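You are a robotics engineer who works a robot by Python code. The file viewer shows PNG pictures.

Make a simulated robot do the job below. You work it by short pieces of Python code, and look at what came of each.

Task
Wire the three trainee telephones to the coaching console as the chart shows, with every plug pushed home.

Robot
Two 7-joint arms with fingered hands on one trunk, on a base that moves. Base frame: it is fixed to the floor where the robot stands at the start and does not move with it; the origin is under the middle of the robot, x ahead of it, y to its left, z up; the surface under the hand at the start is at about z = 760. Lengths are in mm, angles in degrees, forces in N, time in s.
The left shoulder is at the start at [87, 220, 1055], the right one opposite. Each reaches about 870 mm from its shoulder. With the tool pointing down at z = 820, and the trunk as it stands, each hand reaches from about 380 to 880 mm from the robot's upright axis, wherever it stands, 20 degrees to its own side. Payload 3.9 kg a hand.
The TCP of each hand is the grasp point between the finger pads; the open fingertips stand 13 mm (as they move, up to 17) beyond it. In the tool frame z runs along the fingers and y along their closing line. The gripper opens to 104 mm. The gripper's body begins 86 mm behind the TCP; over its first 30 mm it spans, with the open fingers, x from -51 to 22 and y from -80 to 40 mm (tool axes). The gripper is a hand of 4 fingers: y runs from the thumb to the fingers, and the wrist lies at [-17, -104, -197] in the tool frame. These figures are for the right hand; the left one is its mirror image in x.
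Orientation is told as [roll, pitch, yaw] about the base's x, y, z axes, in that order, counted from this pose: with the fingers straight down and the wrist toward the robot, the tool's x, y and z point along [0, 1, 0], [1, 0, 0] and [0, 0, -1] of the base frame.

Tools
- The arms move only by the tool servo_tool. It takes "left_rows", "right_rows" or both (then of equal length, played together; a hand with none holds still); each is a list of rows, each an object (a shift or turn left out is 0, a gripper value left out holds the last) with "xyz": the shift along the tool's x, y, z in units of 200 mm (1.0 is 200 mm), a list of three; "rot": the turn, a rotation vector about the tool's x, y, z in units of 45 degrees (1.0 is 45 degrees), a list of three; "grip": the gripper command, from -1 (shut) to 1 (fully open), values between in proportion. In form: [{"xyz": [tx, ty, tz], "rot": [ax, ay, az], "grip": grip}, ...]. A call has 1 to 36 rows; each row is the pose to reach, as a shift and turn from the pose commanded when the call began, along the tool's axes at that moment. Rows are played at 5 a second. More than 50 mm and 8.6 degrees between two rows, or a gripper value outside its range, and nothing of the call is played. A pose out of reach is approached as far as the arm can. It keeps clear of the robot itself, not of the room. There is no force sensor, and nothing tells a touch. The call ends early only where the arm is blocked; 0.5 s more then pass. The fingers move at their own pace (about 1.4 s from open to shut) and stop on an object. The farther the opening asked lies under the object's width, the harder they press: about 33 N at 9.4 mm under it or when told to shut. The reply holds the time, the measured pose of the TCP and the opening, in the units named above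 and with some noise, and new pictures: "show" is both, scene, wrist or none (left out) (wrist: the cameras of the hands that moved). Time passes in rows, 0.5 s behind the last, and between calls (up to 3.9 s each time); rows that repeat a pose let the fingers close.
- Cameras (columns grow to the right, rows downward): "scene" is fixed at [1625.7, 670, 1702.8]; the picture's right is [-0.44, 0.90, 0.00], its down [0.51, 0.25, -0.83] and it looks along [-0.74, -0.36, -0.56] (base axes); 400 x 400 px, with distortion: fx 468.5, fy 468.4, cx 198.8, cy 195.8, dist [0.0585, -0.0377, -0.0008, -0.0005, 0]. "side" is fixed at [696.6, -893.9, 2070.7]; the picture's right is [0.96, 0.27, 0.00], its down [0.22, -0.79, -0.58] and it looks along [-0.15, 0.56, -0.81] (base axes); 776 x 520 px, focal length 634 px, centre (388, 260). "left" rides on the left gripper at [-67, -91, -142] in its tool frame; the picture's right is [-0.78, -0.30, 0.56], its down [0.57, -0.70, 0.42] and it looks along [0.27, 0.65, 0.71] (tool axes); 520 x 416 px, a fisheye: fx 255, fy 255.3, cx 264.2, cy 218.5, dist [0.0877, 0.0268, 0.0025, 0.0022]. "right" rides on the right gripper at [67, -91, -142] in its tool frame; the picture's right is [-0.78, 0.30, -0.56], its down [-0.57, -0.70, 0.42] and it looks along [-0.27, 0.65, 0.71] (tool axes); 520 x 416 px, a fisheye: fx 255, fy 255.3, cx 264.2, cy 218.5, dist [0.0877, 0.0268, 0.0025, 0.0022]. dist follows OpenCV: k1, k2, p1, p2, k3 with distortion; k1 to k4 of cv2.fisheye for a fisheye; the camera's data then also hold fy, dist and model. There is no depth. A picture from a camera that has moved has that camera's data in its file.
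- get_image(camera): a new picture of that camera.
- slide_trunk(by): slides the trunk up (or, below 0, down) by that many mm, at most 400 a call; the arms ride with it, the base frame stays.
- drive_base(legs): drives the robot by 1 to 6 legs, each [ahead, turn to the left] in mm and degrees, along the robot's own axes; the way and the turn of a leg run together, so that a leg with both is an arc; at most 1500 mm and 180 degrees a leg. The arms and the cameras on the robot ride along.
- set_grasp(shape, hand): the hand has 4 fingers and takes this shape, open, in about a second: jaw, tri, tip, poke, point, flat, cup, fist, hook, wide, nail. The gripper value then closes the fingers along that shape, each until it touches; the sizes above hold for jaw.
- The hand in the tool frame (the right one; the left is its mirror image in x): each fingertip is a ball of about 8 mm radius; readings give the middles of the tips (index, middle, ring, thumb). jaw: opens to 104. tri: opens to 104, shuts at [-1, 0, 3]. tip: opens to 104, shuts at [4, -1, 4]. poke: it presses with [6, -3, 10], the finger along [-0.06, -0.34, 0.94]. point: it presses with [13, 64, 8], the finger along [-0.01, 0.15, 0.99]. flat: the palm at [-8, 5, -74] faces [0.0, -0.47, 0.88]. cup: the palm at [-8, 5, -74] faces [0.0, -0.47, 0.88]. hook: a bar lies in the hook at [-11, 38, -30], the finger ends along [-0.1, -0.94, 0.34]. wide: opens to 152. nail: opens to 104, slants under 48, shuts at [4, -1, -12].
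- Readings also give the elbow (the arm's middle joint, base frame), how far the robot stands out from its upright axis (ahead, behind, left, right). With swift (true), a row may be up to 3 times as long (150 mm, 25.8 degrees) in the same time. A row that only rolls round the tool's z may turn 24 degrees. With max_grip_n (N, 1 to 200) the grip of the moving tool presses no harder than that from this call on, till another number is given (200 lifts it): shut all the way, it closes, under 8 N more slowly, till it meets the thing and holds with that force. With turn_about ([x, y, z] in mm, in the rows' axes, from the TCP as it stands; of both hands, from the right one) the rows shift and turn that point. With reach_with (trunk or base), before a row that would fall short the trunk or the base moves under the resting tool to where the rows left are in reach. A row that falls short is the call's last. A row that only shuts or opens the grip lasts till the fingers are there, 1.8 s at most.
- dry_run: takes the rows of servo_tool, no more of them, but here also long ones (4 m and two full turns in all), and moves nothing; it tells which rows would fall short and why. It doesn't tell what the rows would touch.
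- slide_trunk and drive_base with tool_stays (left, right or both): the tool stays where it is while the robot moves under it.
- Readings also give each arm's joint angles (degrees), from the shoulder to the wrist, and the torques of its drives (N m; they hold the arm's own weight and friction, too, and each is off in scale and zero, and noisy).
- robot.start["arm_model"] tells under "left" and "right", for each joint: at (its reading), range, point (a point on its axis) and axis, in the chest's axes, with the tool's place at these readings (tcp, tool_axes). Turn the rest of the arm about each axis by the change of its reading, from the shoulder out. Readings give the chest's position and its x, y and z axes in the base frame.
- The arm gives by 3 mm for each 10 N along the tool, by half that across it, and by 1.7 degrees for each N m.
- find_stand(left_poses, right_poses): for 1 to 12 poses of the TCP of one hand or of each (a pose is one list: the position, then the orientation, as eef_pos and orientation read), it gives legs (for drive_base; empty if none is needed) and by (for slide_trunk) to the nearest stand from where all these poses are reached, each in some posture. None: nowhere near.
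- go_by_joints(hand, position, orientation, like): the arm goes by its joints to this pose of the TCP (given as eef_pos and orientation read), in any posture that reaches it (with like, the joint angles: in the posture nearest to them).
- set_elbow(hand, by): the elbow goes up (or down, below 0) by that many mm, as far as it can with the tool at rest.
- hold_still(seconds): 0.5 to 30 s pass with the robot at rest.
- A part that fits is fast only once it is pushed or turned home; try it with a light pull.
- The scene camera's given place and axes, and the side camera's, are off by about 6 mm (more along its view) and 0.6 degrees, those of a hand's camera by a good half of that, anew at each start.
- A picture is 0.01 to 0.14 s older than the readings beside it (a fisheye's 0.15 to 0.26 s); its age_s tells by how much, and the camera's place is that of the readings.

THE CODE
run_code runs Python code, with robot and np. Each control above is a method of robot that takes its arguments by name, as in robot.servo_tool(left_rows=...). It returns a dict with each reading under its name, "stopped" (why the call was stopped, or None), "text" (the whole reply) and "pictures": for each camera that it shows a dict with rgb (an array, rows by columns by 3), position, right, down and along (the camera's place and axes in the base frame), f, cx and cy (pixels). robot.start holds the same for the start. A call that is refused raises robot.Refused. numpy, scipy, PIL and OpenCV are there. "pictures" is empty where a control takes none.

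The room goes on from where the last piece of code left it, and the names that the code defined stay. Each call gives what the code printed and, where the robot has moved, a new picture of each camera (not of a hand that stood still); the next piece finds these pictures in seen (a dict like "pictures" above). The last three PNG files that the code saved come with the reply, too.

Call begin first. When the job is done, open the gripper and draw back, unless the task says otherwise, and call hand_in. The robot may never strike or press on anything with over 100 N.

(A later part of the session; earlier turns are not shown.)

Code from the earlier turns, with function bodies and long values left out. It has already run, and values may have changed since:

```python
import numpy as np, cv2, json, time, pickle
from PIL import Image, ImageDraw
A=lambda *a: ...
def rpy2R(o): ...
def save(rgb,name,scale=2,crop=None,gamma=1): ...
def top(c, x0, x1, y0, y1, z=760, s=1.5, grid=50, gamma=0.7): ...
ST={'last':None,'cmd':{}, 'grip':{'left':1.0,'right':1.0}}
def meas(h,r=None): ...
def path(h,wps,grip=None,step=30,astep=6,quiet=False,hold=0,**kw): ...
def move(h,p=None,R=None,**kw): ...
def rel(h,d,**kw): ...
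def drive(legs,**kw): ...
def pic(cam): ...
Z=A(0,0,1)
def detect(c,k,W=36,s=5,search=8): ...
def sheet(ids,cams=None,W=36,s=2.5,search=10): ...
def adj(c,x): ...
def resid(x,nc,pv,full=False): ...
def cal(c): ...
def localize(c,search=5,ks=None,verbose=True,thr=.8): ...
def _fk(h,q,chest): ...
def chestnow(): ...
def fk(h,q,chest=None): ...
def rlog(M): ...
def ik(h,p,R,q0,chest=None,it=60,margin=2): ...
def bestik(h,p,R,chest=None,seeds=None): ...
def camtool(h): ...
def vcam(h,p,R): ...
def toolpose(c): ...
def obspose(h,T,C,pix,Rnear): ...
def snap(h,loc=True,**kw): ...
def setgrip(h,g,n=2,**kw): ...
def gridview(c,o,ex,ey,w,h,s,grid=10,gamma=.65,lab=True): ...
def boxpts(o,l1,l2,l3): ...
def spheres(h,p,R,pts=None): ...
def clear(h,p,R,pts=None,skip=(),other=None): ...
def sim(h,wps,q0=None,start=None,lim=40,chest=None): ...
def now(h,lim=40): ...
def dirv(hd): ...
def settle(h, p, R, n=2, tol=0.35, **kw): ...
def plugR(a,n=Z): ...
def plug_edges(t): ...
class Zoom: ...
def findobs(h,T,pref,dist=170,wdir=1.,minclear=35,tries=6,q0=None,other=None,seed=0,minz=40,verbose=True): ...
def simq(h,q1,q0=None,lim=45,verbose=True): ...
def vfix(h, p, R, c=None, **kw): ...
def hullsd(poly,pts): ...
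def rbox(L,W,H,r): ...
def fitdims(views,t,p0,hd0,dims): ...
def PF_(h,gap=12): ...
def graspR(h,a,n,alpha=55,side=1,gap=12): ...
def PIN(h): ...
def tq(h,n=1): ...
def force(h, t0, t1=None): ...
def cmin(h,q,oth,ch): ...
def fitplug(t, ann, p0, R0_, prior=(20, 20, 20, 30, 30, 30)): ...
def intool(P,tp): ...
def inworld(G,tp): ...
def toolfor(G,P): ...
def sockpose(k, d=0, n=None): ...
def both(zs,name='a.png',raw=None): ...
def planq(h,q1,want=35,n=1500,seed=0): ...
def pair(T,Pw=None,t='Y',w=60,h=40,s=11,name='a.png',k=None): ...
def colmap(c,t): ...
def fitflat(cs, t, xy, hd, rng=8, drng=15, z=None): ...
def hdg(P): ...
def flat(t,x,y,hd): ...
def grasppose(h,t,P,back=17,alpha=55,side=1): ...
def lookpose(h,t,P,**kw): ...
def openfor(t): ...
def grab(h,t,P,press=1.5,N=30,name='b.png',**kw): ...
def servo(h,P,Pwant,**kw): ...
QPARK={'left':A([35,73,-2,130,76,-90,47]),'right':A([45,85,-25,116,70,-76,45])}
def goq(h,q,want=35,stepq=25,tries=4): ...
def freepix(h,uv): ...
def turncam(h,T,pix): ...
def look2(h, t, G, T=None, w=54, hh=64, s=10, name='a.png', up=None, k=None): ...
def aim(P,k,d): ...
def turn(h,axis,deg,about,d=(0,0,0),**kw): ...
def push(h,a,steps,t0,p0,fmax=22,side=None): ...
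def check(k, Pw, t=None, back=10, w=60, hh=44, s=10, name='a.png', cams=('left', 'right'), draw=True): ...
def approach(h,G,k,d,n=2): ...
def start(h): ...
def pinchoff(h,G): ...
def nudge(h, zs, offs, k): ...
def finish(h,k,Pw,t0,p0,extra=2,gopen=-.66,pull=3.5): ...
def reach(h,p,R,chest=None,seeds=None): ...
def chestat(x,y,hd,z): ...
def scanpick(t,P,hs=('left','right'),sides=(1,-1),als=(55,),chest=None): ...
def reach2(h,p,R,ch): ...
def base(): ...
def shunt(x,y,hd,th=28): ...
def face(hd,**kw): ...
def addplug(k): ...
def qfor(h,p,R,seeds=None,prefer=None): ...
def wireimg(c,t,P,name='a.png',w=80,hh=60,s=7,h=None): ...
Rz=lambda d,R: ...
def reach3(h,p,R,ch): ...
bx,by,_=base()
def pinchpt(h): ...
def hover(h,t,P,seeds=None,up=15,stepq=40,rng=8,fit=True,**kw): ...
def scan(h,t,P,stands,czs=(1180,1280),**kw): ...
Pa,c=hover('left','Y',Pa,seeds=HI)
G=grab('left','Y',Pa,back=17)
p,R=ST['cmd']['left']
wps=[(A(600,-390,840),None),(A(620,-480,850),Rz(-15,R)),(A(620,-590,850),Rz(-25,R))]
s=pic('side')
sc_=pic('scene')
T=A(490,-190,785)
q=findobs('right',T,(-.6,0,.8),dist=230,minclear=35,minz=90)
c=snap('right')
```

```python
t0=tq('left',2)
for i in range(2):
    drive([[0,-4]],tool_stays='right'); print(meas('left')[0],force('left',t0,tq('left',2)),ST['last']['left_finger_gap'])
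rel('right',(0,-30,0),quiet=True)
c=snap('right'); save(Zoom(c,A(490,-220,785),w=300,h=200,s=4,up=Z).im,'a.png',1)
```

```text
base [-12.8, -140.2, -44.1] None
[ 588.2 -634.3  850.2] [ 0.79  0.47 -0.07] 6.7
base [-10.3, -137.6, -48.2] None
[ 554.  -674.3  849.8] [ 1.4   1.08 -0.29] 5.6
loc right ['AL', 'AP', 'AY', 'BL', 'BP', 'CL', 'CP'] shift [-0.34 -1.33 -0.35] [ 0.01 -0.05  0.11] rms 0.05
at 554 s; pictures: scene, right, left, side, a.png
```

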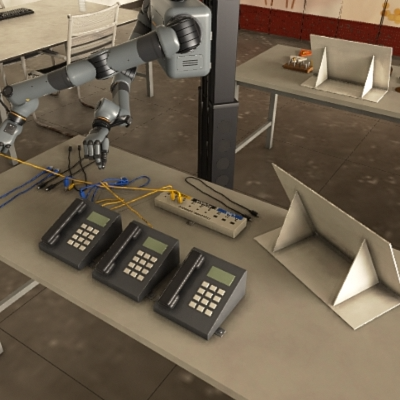

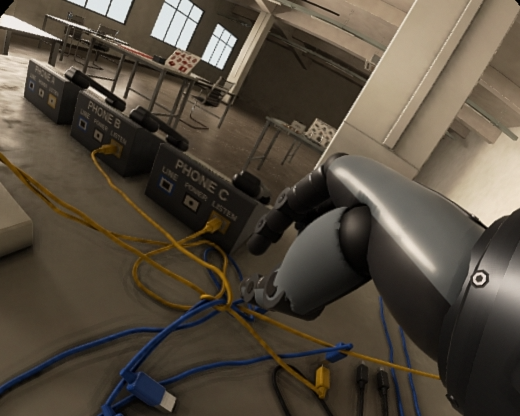

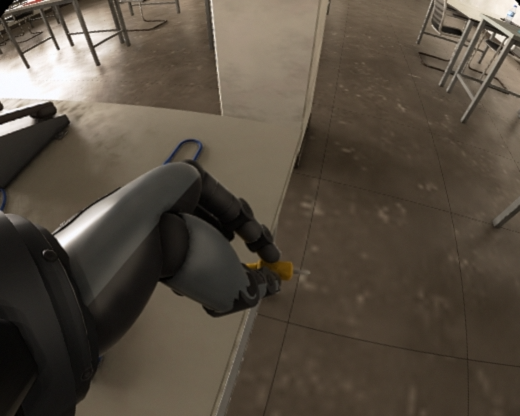

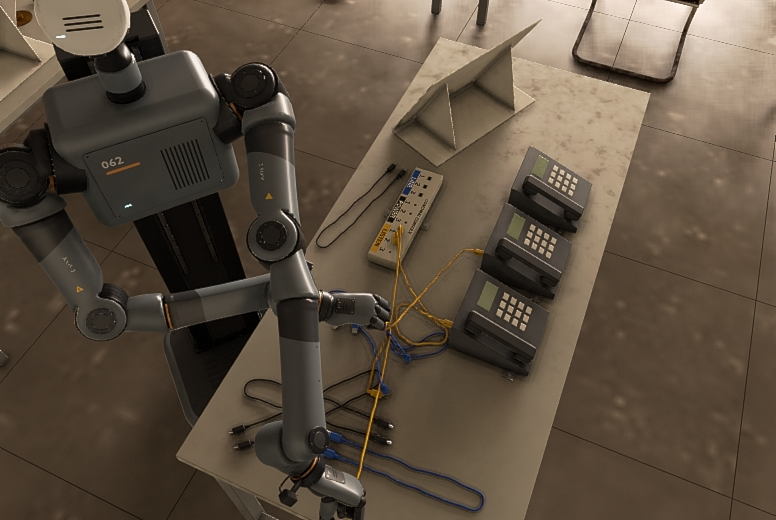

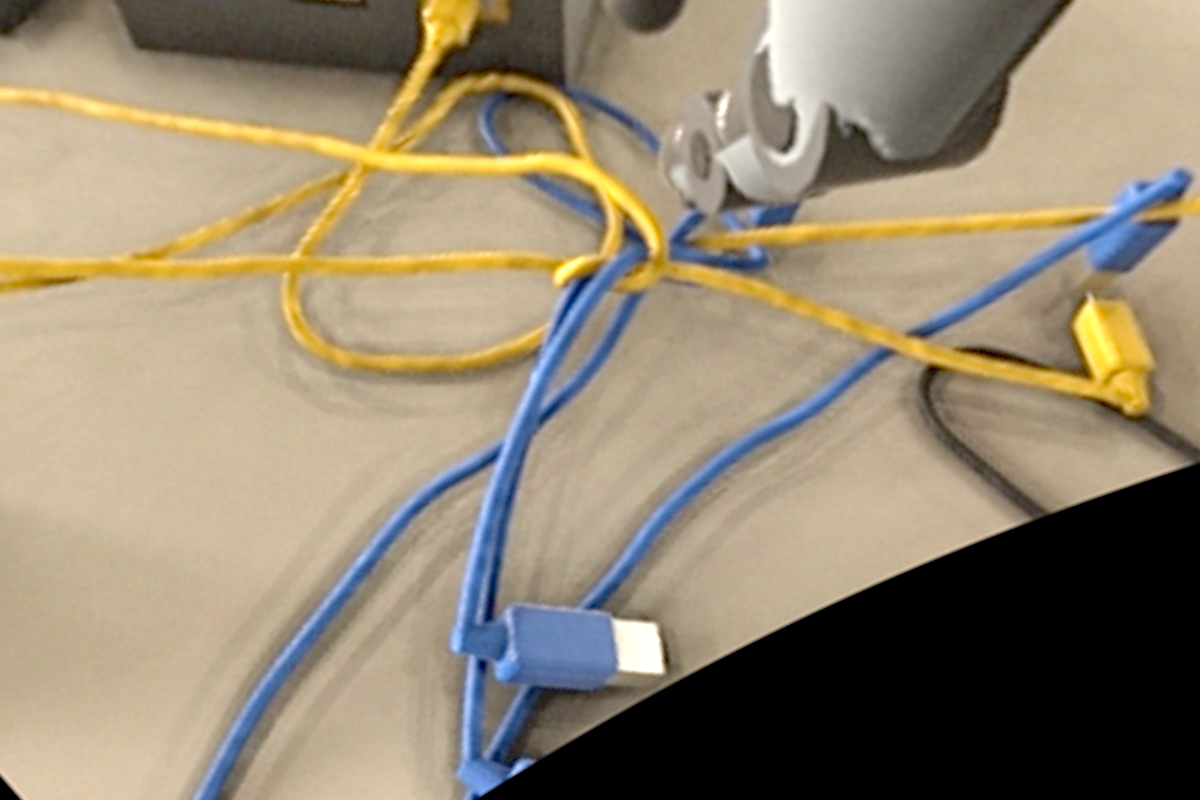

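```python
drive([[0,8]],tool_stays='right')
p,R=ST['cmd']['left']
sim('left',[(A(625,-500,830),Rz(8,R))])
move('left',A(625,-500,830),Rz(8,R),step=10)
c=snap('right'); save(Zoom(c,A(490,-230,785),w=300,h=220,s=4,up=Z).im,'a.png',1)
```

```text
base [-9.7, -139.8, -39.9] None
sim left maxerr 0 minmargin 29 q [  76.   24. -101.   48. -128.   60.  -22.] {}
left t 559.4 pos [ 624.3 -499.4  829.5] rpy [-34.4   8.5  41. ] gap 6.3 err [-0.7  0.6 -0.5] [-0.19  0.37  0.19] 
   q [  76.8   24.  -102.6   48.3 -125.7   58.9  -21.4] elbow [ 429.9 -190.1 1202.4] stopped None
loc right ['AL', 'AP', 'AY', 'BL', 'BP', 'CL', 'CP'] shift [ 0.33 -0.39  0.05] [ 0.02  0.01 -0.  ] rms 0.03
at 560 s; pictures: scene, left, side, a.png
```

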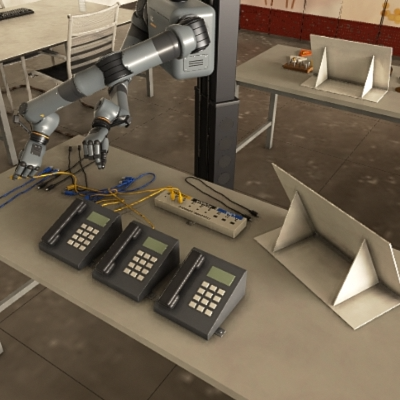

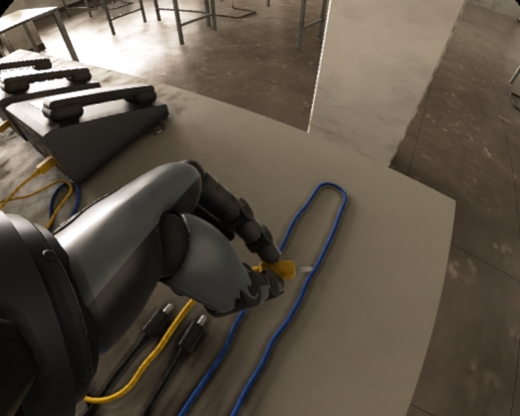

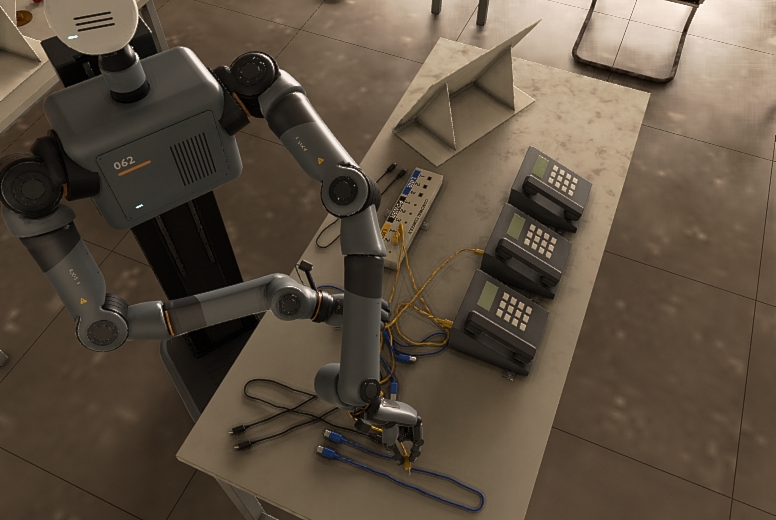

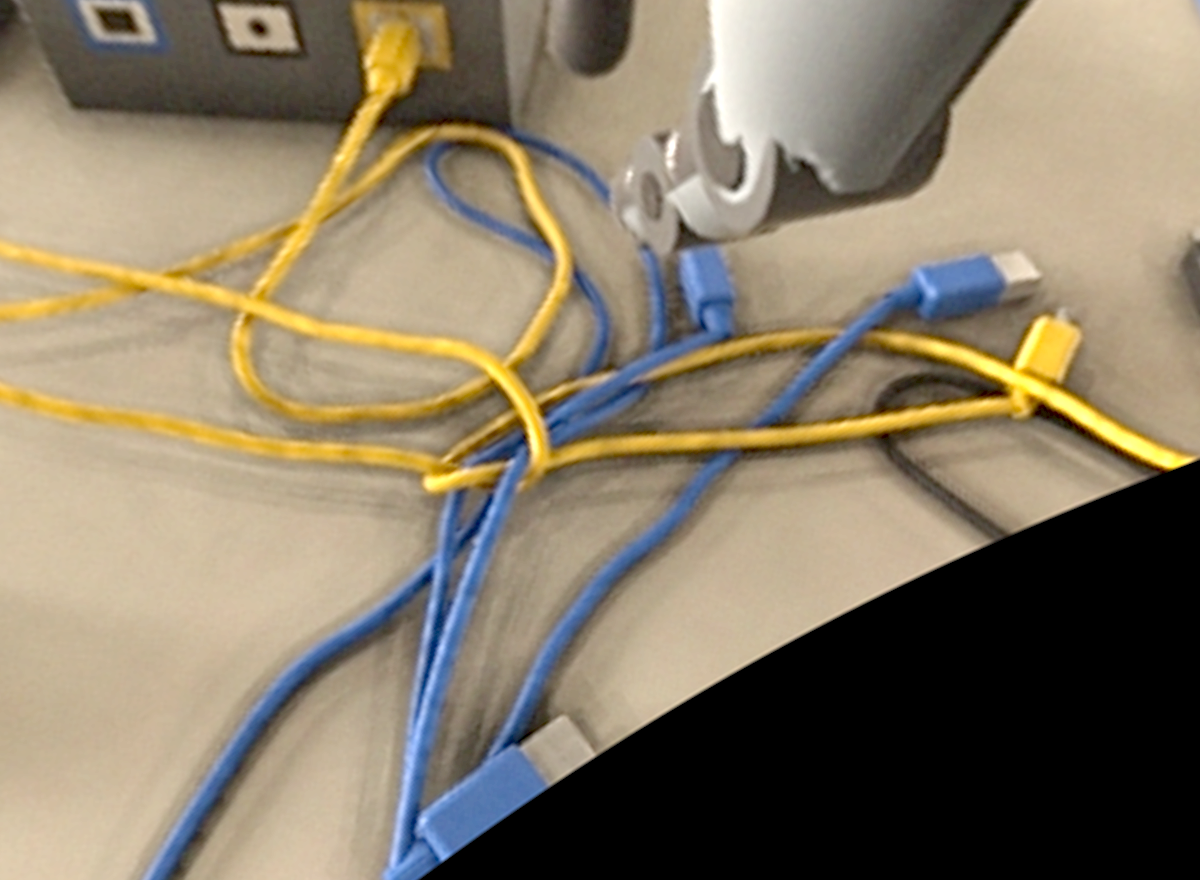

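```python
T=A(450,-260,770)
q=findobs('right',T,(-.45,.1,.9),dist=290,minclear=30,minz=90); goq('right',q,want=28)
c=snap('right'); save(top(c,200,680,-480,0,z=768,s=2.4),'a.png',1)
```

```text
obs right cost 0.0 q [ 22.  16. -69. 108.  -7. -64.  69.] cam [ 318. -231. 1024.] d 288 dir [-0.46  0.1   0.88] pix [193. 288.] {'other': (40, 'hand14/fore')}
goq vias 0 clear 28
right t 562.0 pos [ 414.9 -292.   883.8] rpy [ 15.5  -8.2 -20.2] gap 15.2 err [ 0.68 -0.1  -0.47] [-0.04 -0.03  0.12] 
   q [ 20.2  15.  -67.7 107.3  -8.  -63.4  66.4] elbow [ -39.7 -459.4  992.8] stopped None
right clear {}
loc right ['CL', 'CP'] shift [-0.23  0.33 -0.15] [-0.02 -0.05 -0.01] rms 0.02
at 563 s; pictures: scene, right, side, a.png
```

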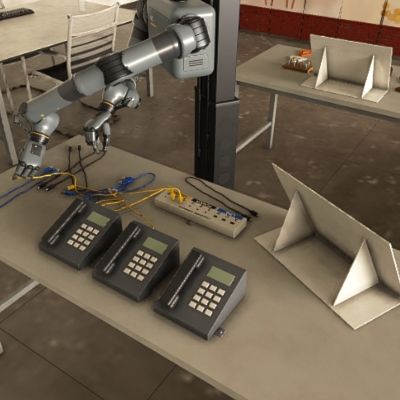

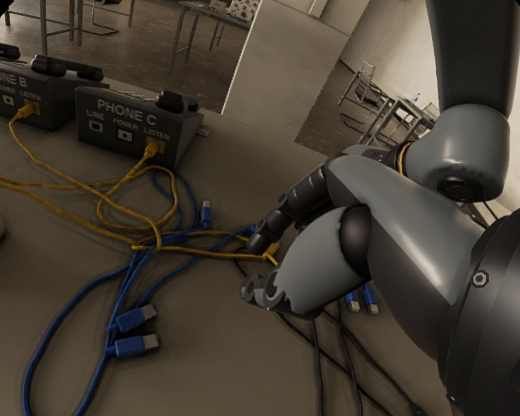

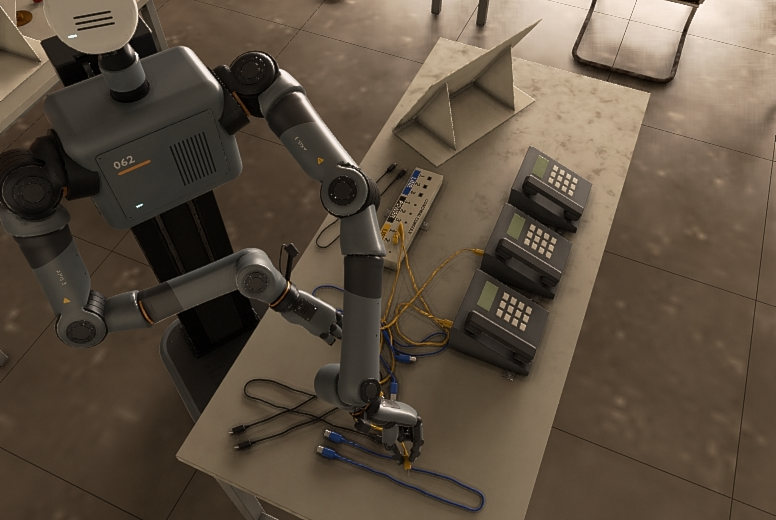

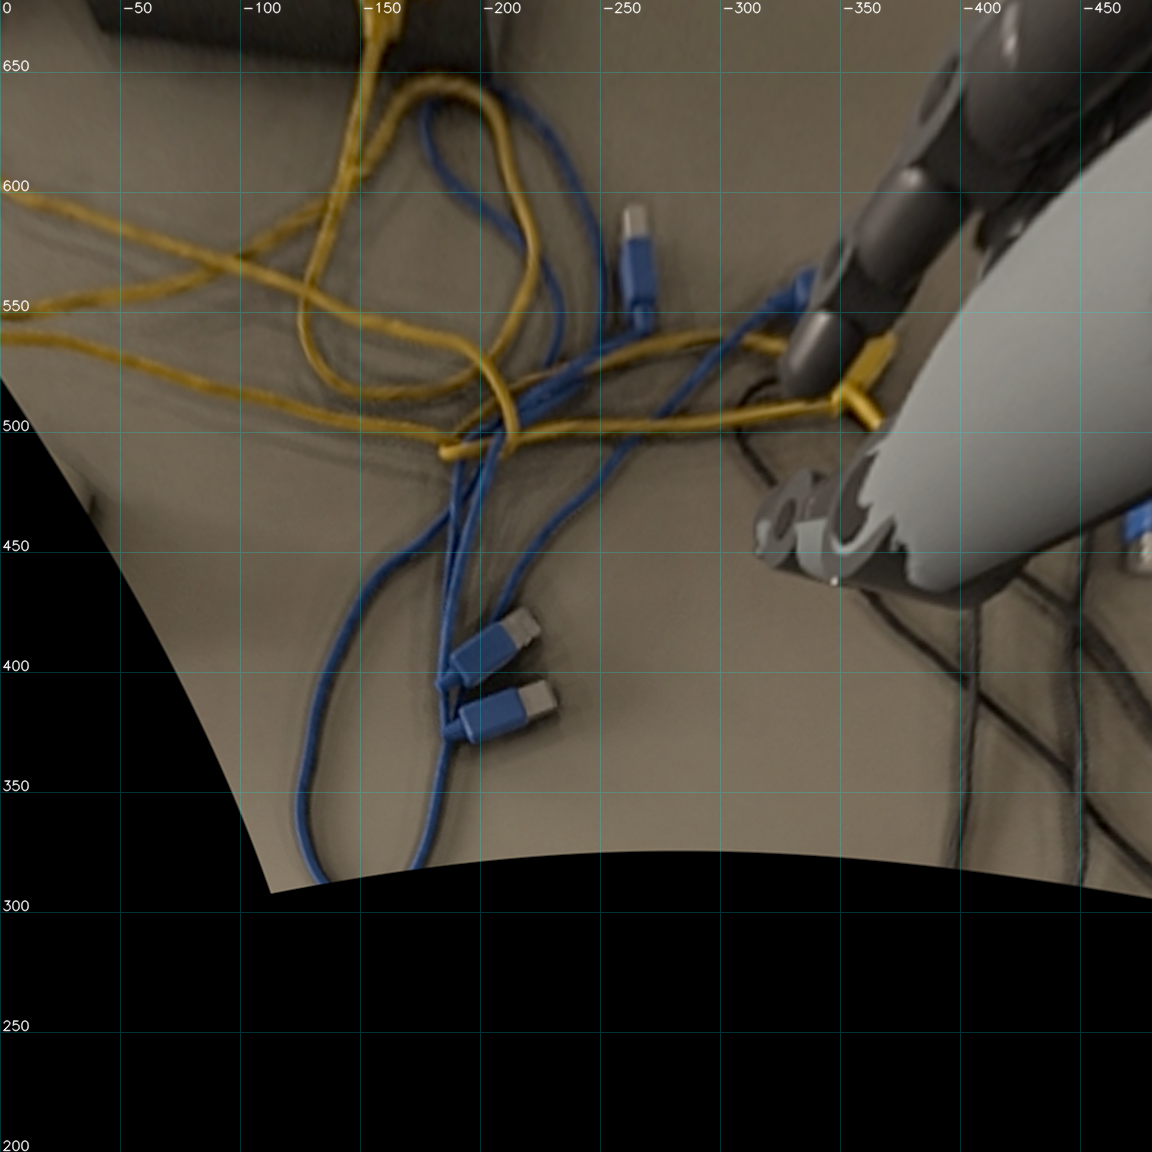

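```python
T=A(505,-208,775); ims=[]
for pref in [(-.25,.55,.8),(-.6,-.35,.7)]:
    q=findobs('right',T,pref,dist=130,minclear=25,minz=35,wdir=.7); goq('right',q,want=25)
    c=snap('right',verbose=False); ims.append(Zoom(c,T,w=110,h=100,s=8,up=(1,0,.3)).im)
save(np.hstack(ims),'a.png',1)
```

```text
obs right cost 1.1 q [ 42.  -6. -80.  64.  -8. -54.  60.] cam [ 417. -168.  923.] d 176 dir [-0.5   0.22  0.84] pix [157. 267.] {}
off plan [ 42.  -6. -80.  64.  -8. -54.  60.] [65.3, -2.0, -103.3, 68.1, 10.3, -52.7, 83.7]
off plan [ 42.  -6. -80.  64.  -8. -54.  60.] [61.8, -1.9, -99.9, 67.7, 7.9, -53.3, 79.9]
off plan [ 42.  -6. -80.  64.  -8. -54.  60.] [58.9, -2.2, -96.5, 67.3, 5.9, -53.9, 76.4]
goq vias 0 clear 24
right t 568.7 pos [ 528.2 -259.4  816.2] rpy [-11.6 -10.4   0.4] gap 15.2 err [-0.59 -0.64  1.04] [0.15 0.21 0.3 ] 
   q [ 56.7  -2.5 -94.5  66.6   4.2 -53.9  74.3] elbow [ 129.6 -444.8 1088.9] stopped None
right clear {}
obs right cost 0.1 q [  63.    1. -104.   60.   -6.  -42.   66.] cam [ 414. -248.  877.] d 143 dir [-0.64 -0.28  0.72] pix [ 87. 102.] {'other': (41, 'hand17/fore')}
goq vias 0 clear 25
right t 570.1 pos [ 559.6 -332.8  815.8] rpy [-34.9 -10.7  22.4] gap 15.2 err [-0.59 -0.15  0.93] [-0.25 -0.06  0.17] 
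   q [  60.5    1.6 -100.4   60.5   -7.   -42.9   62.2] elbow [ 130.5 -465.8 1103.7] stopped None
right clear {}
at 571 s; pictures: scene, right, side, a.png
```

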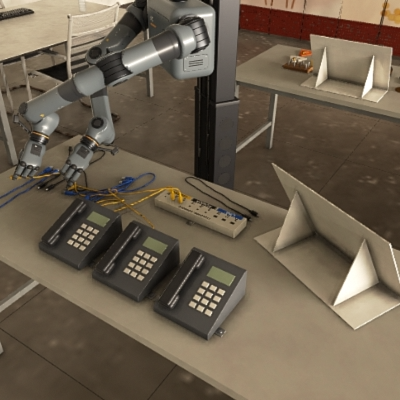

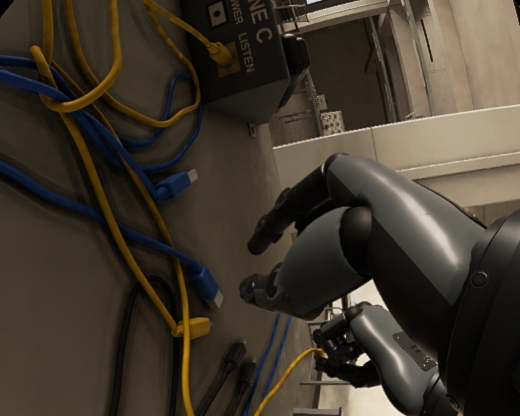

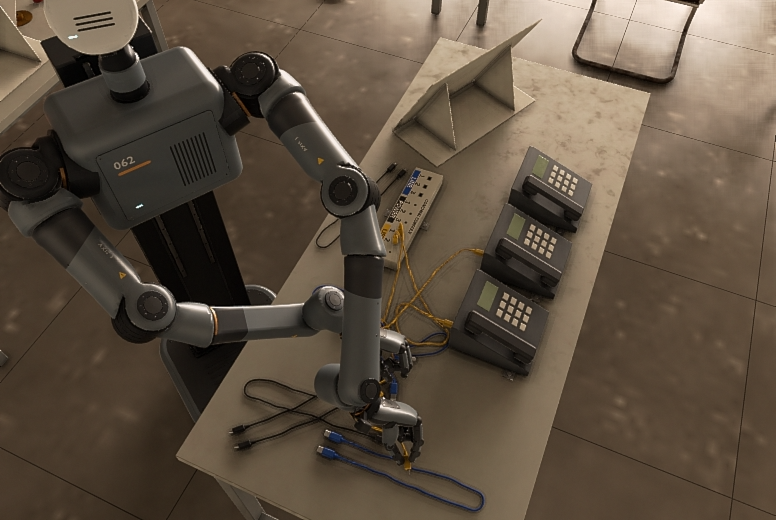

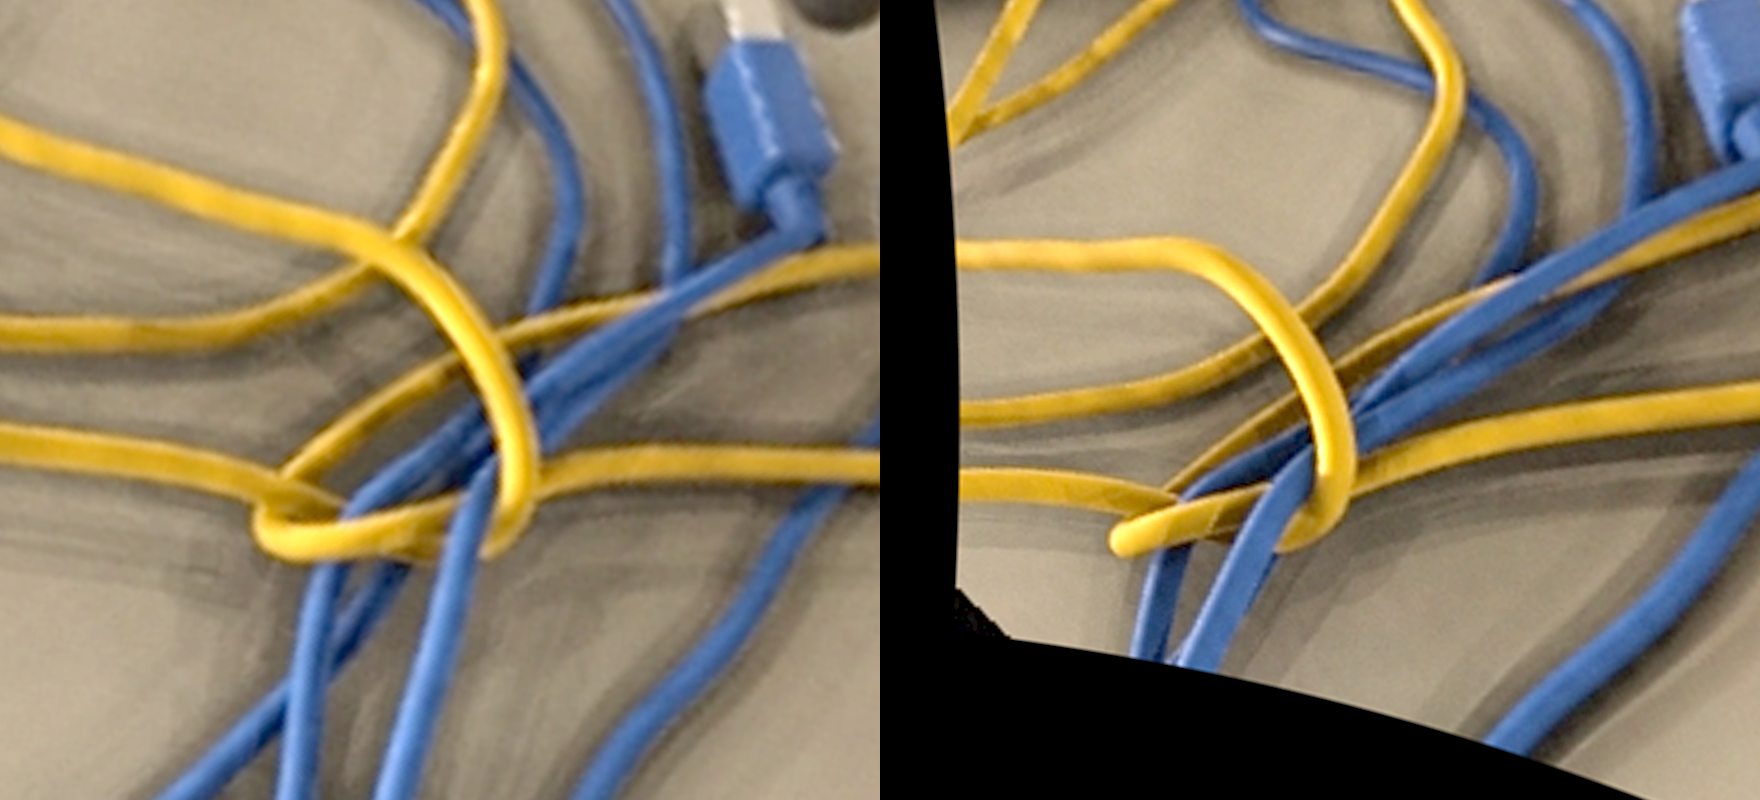

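```python
rel('right',(-30,0,120),quiet=True)
goq('right',QPARK['right'],want=40,stepq=40)
lib26=r'''
def putdown(h,t,G,P,via=None,up=60):
    pp,Rp=toolfor(G,P); wps=(via or [])+[(pp+A(0,0,up),Rp),(pp+A(0,0,8),Rp)]
    sim(h,wps,lim=25); path(h,wps,step=12,quiet=True)
    vfix(h,pp+A(0,0,1),Rp,step=3); setgrip(h,openfor(t),n=4)
    rel(h,(0,0,30),step=8,quiet=True); rel(h,(0,0,70),quiet=True)
'''
open('lib26.py','w').write(lib26); exec(lib26)
putdown('left','Y',G,flat('Y',690,-430,-45))
p,R=obspose('left',(460,-220,765),(400,-180,1060),(380,250),rpy2R([0,20,-40])); q=qfor('left',p,R); goq('left',q,stepq=40)
c=snap('left'); save(top(c,250,720,-480,0,z=768,s=2.4),'a.png',1)
```

```text
goq vias 1 clear -30
right t 576.8 pos [ 238.6 -771.1 1210.1] rpy [ -0.2  -3.9 -42.7] gap 15.2 err [ 0.43 -0.29  0.17] [ 0.01 -0.13 -0.03] 
   q [ 43.6  83.3 -23.2 116.   68.6 -77.1  44.8] elbow [-181.  -640.9 1271. ] stopped None
right clear {}
sim left maxerr 0 minmargin 32 q [  69.   21. -102.   34. -123.   62.  -14.] {'table': (21, 'hand11')}
vfix d [-0.29 -0.71 -6.75] [ 0.17  0.05 -0.05]
qfor [-18.  71. -16. 137.  29. -64.  52.] margin 7
goq vias 1 clear 35
left t 592.2 pos [ 502.5 -165.   902.3] rpy [  3.    7.9 -38.9] gap 20.7 err [-0.41 -0.02  0.14] [-0.08 -0.03 -0.07] 
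   q [-18.   70.8 -16.3 136.8  28.1 -63.8  51.6] elbow [ 334.7  215.8 1155.9] stopped None
left clear {}
loc left ['BP'] shift [-0.15  0.3   0.16] [-0.05 -0.02 -0.01] rms 0.01
at 593 s; pictures: scene, right, left, side, a.png
```

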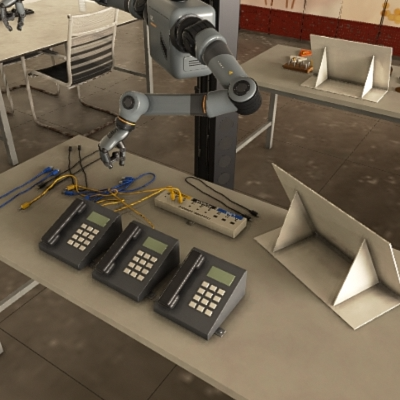

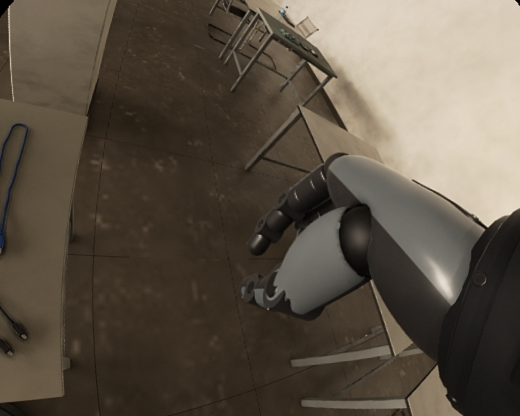

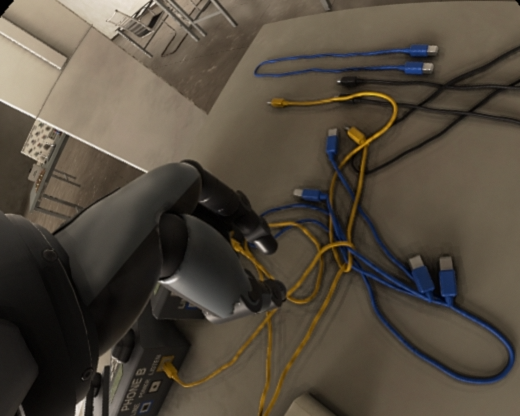

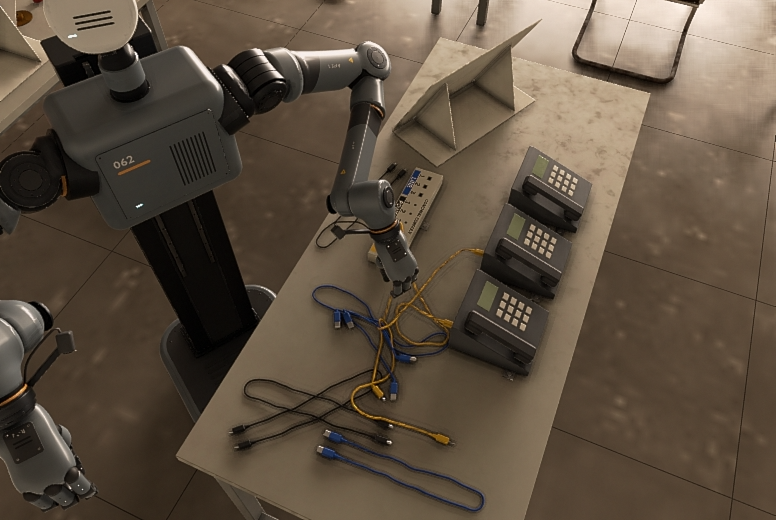

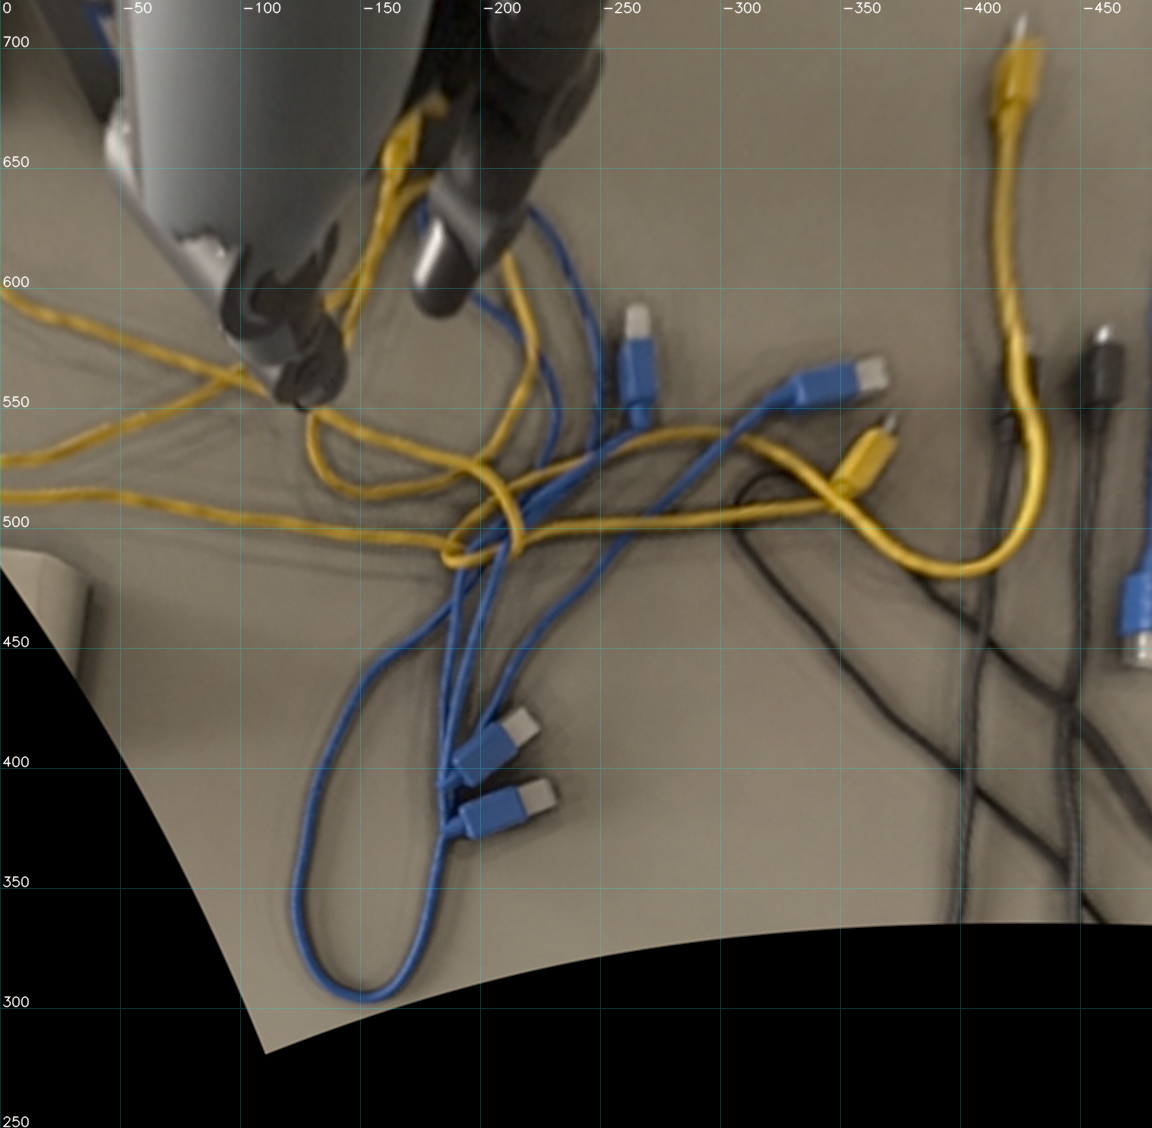

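```python
Ps2,sc=fitflat([c],'L',(412,-213),-52,rng=4); Ps1,sc=fitflat([c],'L',(385,-219),-72,rng=4)
scan('left','L',Ps2,[(bx,by,-40)],czs=(1276,))
Ps2,c=hover('left','L',Ps2,rng=4)
Ps1,sc=fitflat([c],'L',Ps1[0],hdg(Ps1),rng=4)
save(top(c,350,450,-260,-150,z=769,s=7,grid=10),'b.png',1)
```

```text
flat fit [ 414.58 -209.18  -42.55] score 0.30
flat fit [ 387.06 -216.45  -65.03] score 0.60
left {'table': (14, 'hand11')}
  [-10.0, -138.0, -40.0] 1276 [(20, [-34, 1, -32, 103, -59, -73, 152]), (23, [-31, 11, -25, 120, 136, 81, -42])]
qfor [-43.   7. -43. 133. -62. -90. 138.] margin 11
goq vias 0 clear -57
left t 597.3 pos [ 368.9 -166.1  907.6] rpy [-34.4   6.9  61.5] gap 22.8 err [-0.42  0.85  0.64] [ 0.18 -0.06 -0.26] 
   q [-42.3   7.8 -42.8 133.4 -61.1 -90.2 138.1] elbow [  42.4  107.  1030.2] stopped None
left clear {}
left clear {}
loc left ['KL1', 'KL2', 'KL3', 'KP1', 'KP2', 'KP3', 'KY3', 'AL', 'AP', 'AY', 'BL', 'BP', 'CL', 'CP'] shift [ 0.64 -1.97  0.01] [ 0.11 -0.03  0.05] rms 0.13
flat fit [ 415.49 -210.62  -52.34] score 0.55
flat fit [ 387.31 -216.7   -68.91] score 0.57
at 599 s; pictures: scene, left, side, a.png, b.png
```

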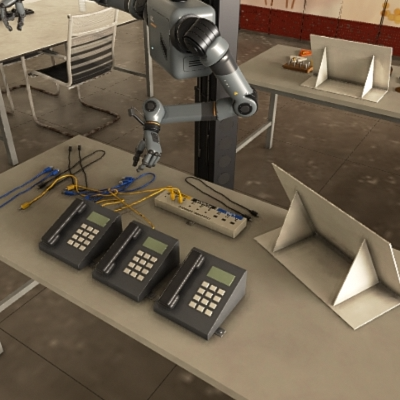

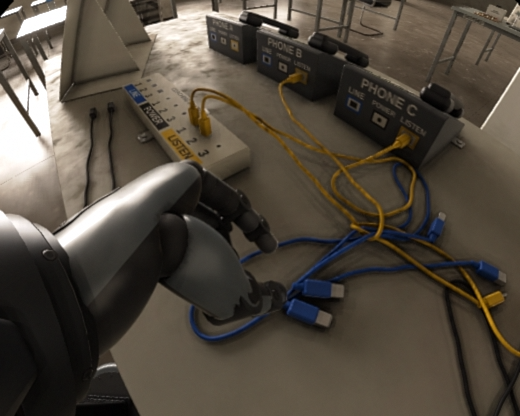

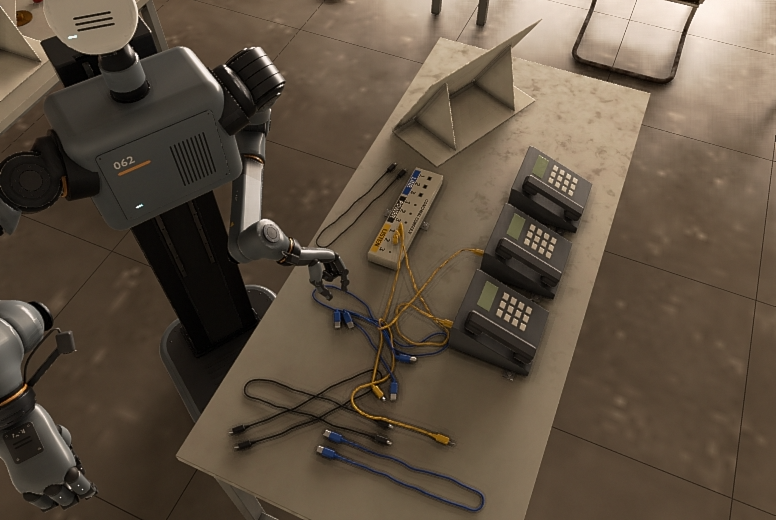

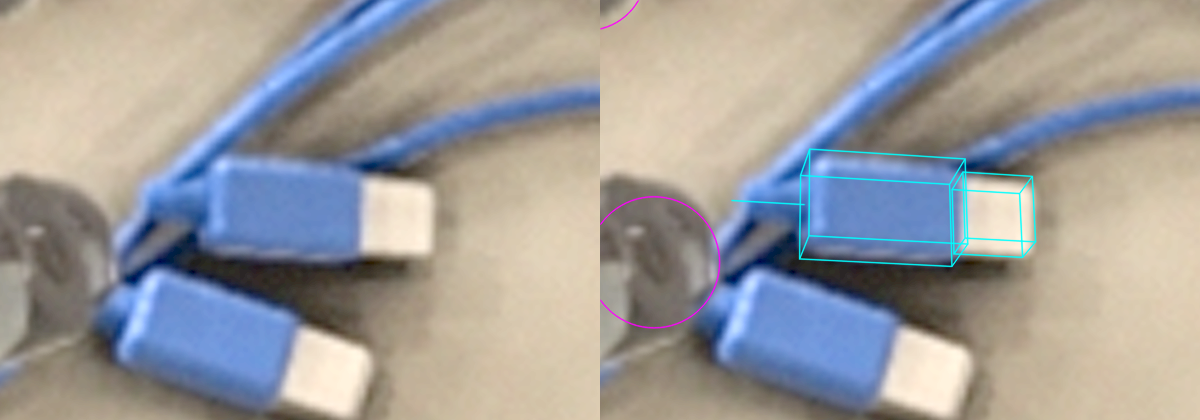

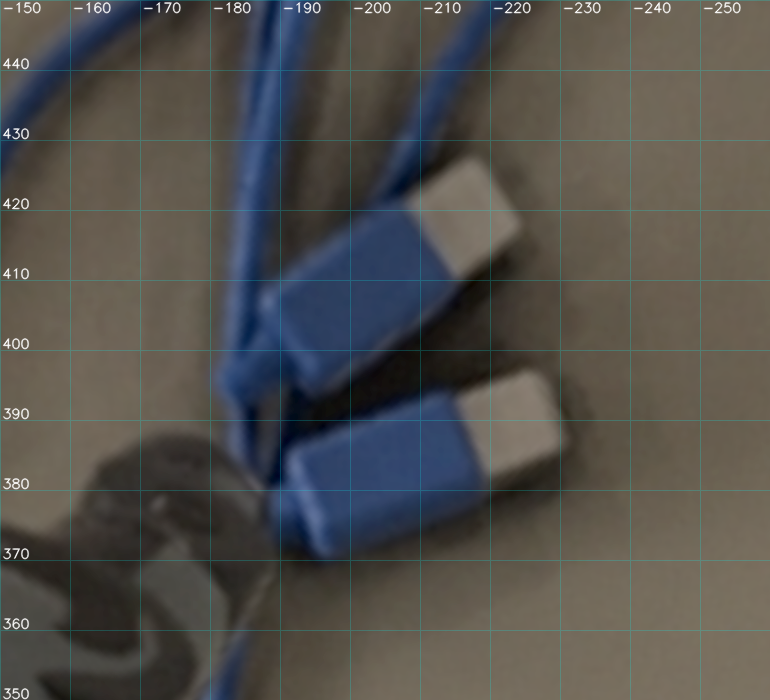

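```python
src=open('lib24.py').read()
src=src.replace("lift=35,","lift=35,dz=0,front=0,").replace("p,R=grasppose(h,t,P,**kw)\n","p,R=grasppose(h,t,P,**kw); p=p+A(0,0,dz); fr=P[1][:,0]*front\n").replace("vfix(h,p+A(0,0,22),R,step=12); vfix(h,p+A(0,0,5),R,step=6)","vfix(h,p+fr+A(0,0,22),R,step=12); vfix(h,p+fr+A(0,0,5 if not front else 2),R,step=6)")
open('lib24.py','w').write(src); exec(src)
Ps2,sc=fitflat([c],'L',Ps2[0],hdg(Ps2),rng=3,z=772.5)
setgrip('left',-.6,n=3)
G=grab('left','L',Ps2,back=11,dz=3.5,front=14,press=0,N=25)
```

```text
flat fit [ 413.6  -210.78  -52.09] score 0.57
vfix d [ 42.55 -39.87 -25.37] [-0.22  0.05 -9.76]
vfix d [ -0.19   0.06 -20.19] [ 0.11 -0.14  0.14]
vfix d [-8.31 10.96 -1.53] [ 0.11 -0.13  0.1 ]
F [ 3.31 -1.21 -2.6 ]
tool off [ 1.1  -0.48  0.16]
gaps 6.9 0.0 0.0
at 613 s; pictures: scene, left, side, b.png
```

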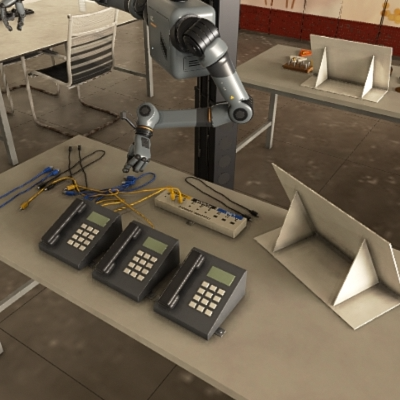

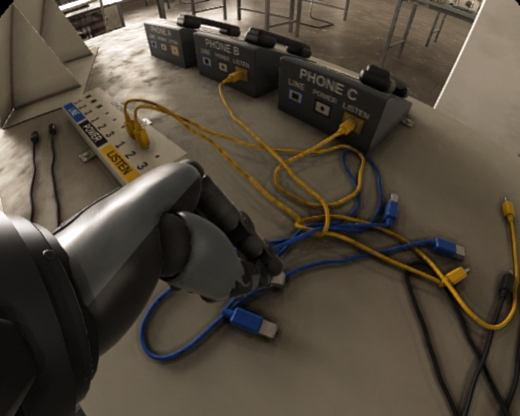

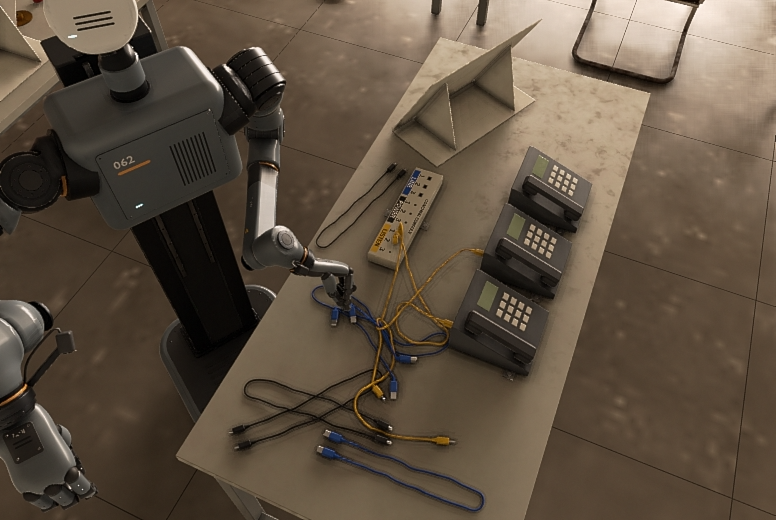

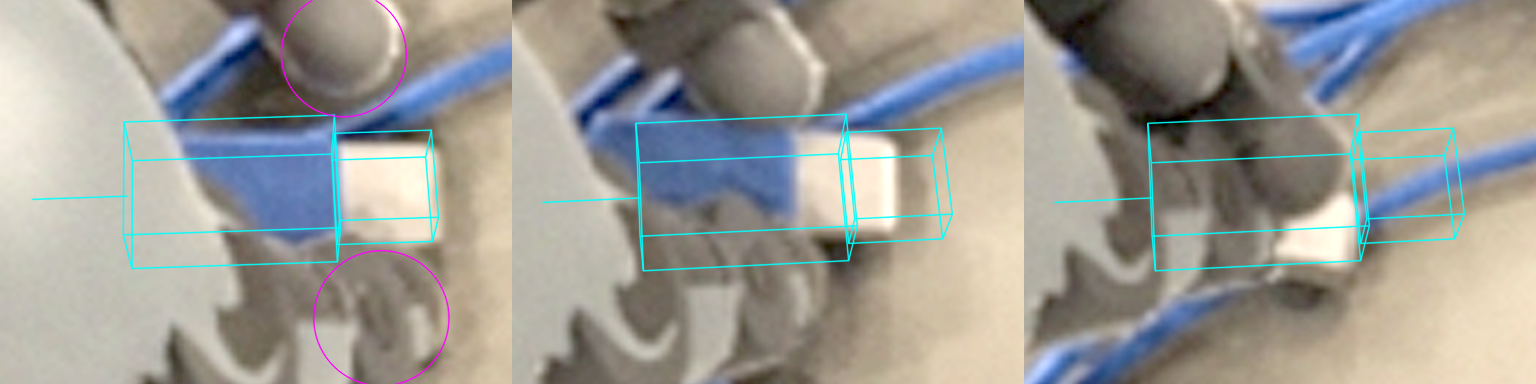

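```python
setgrip('left',-.54,n=3)
pk,Rk=lookpose('left','L',Ps2); move('left',pk+A(-5,10,20),Rk,quiet=True)
c=snap('left'); save(top(c,340,450,-260,-150,z=769,s=7,grid=10),'a.png',1)
```

```text
loc left ['KL1', 'KL2', 'KL3', 'KP1', 'KP2', 'KP3', 'KY3', 'AL', 'AP', 'AY', 'BL', 'BP', 'CL', 'CP'] shift [-0.01 -1.5   0.53] [0.04 0.06 0.01] rms 0.12
at 618 s; pictures: scene, left, side, a.png
```

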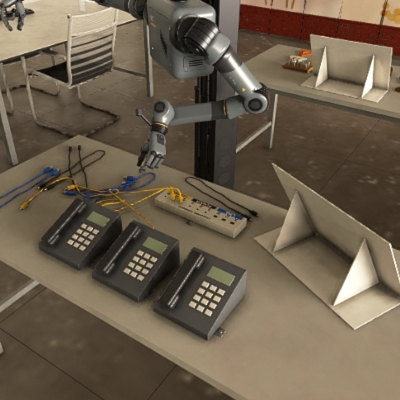

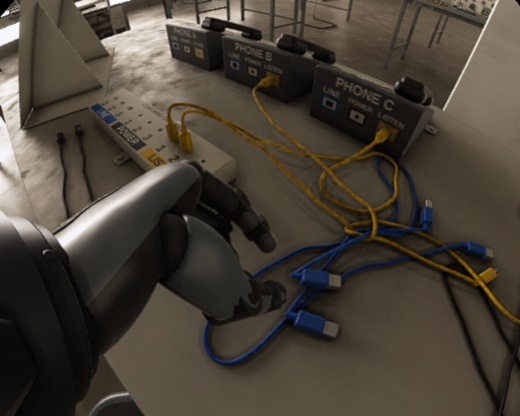

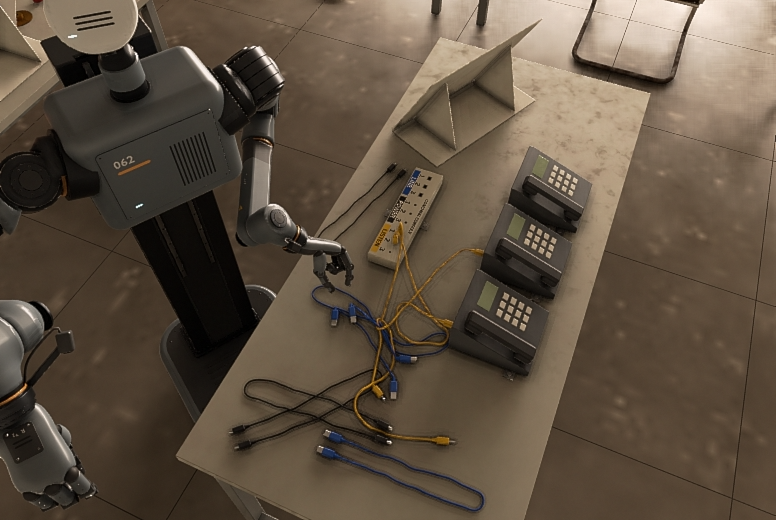

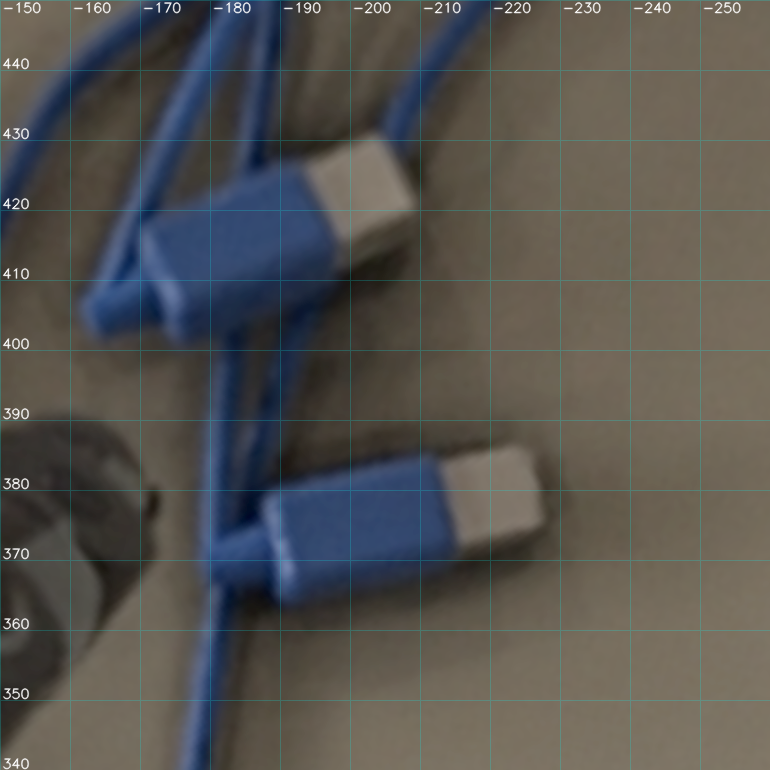

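```python
c=snap('left'); save(c['rgb'],'a.png',2,gamma=.7)
s=robot.get_image(camera='side')['pictures']['side']; save(s['rgb'],'b.png',2,gamma=.8)
save(top(c,300,700,-400,0,z=765,s=2.5),'c.png',1)
print(base(), ST['last']['left_joint angles'], meas('left')[0], meas('right')[0])
```

```text
loc left ['KL1', 'KL2', 'KL3', 'KP1', 'KP2', 'KP3', 'KY3', 'AL', 'AP', 'AY', 'BL', 'BP', 'CL', 'CP'] shift [ 0.07 -1.83  0.54] [0.03 0.03 0.02] rms 0.08
[  -9.7 -139.8  -39.9] [-43.4, 21.7, -39.4, 125.6, -53.3, -76.8, 148.4] [ 370.9 -151.3  827.3] [ 237.9 -770.9 1209.4]
at 618 s; pictures: scene, side, a.png, b.png, c.png
```

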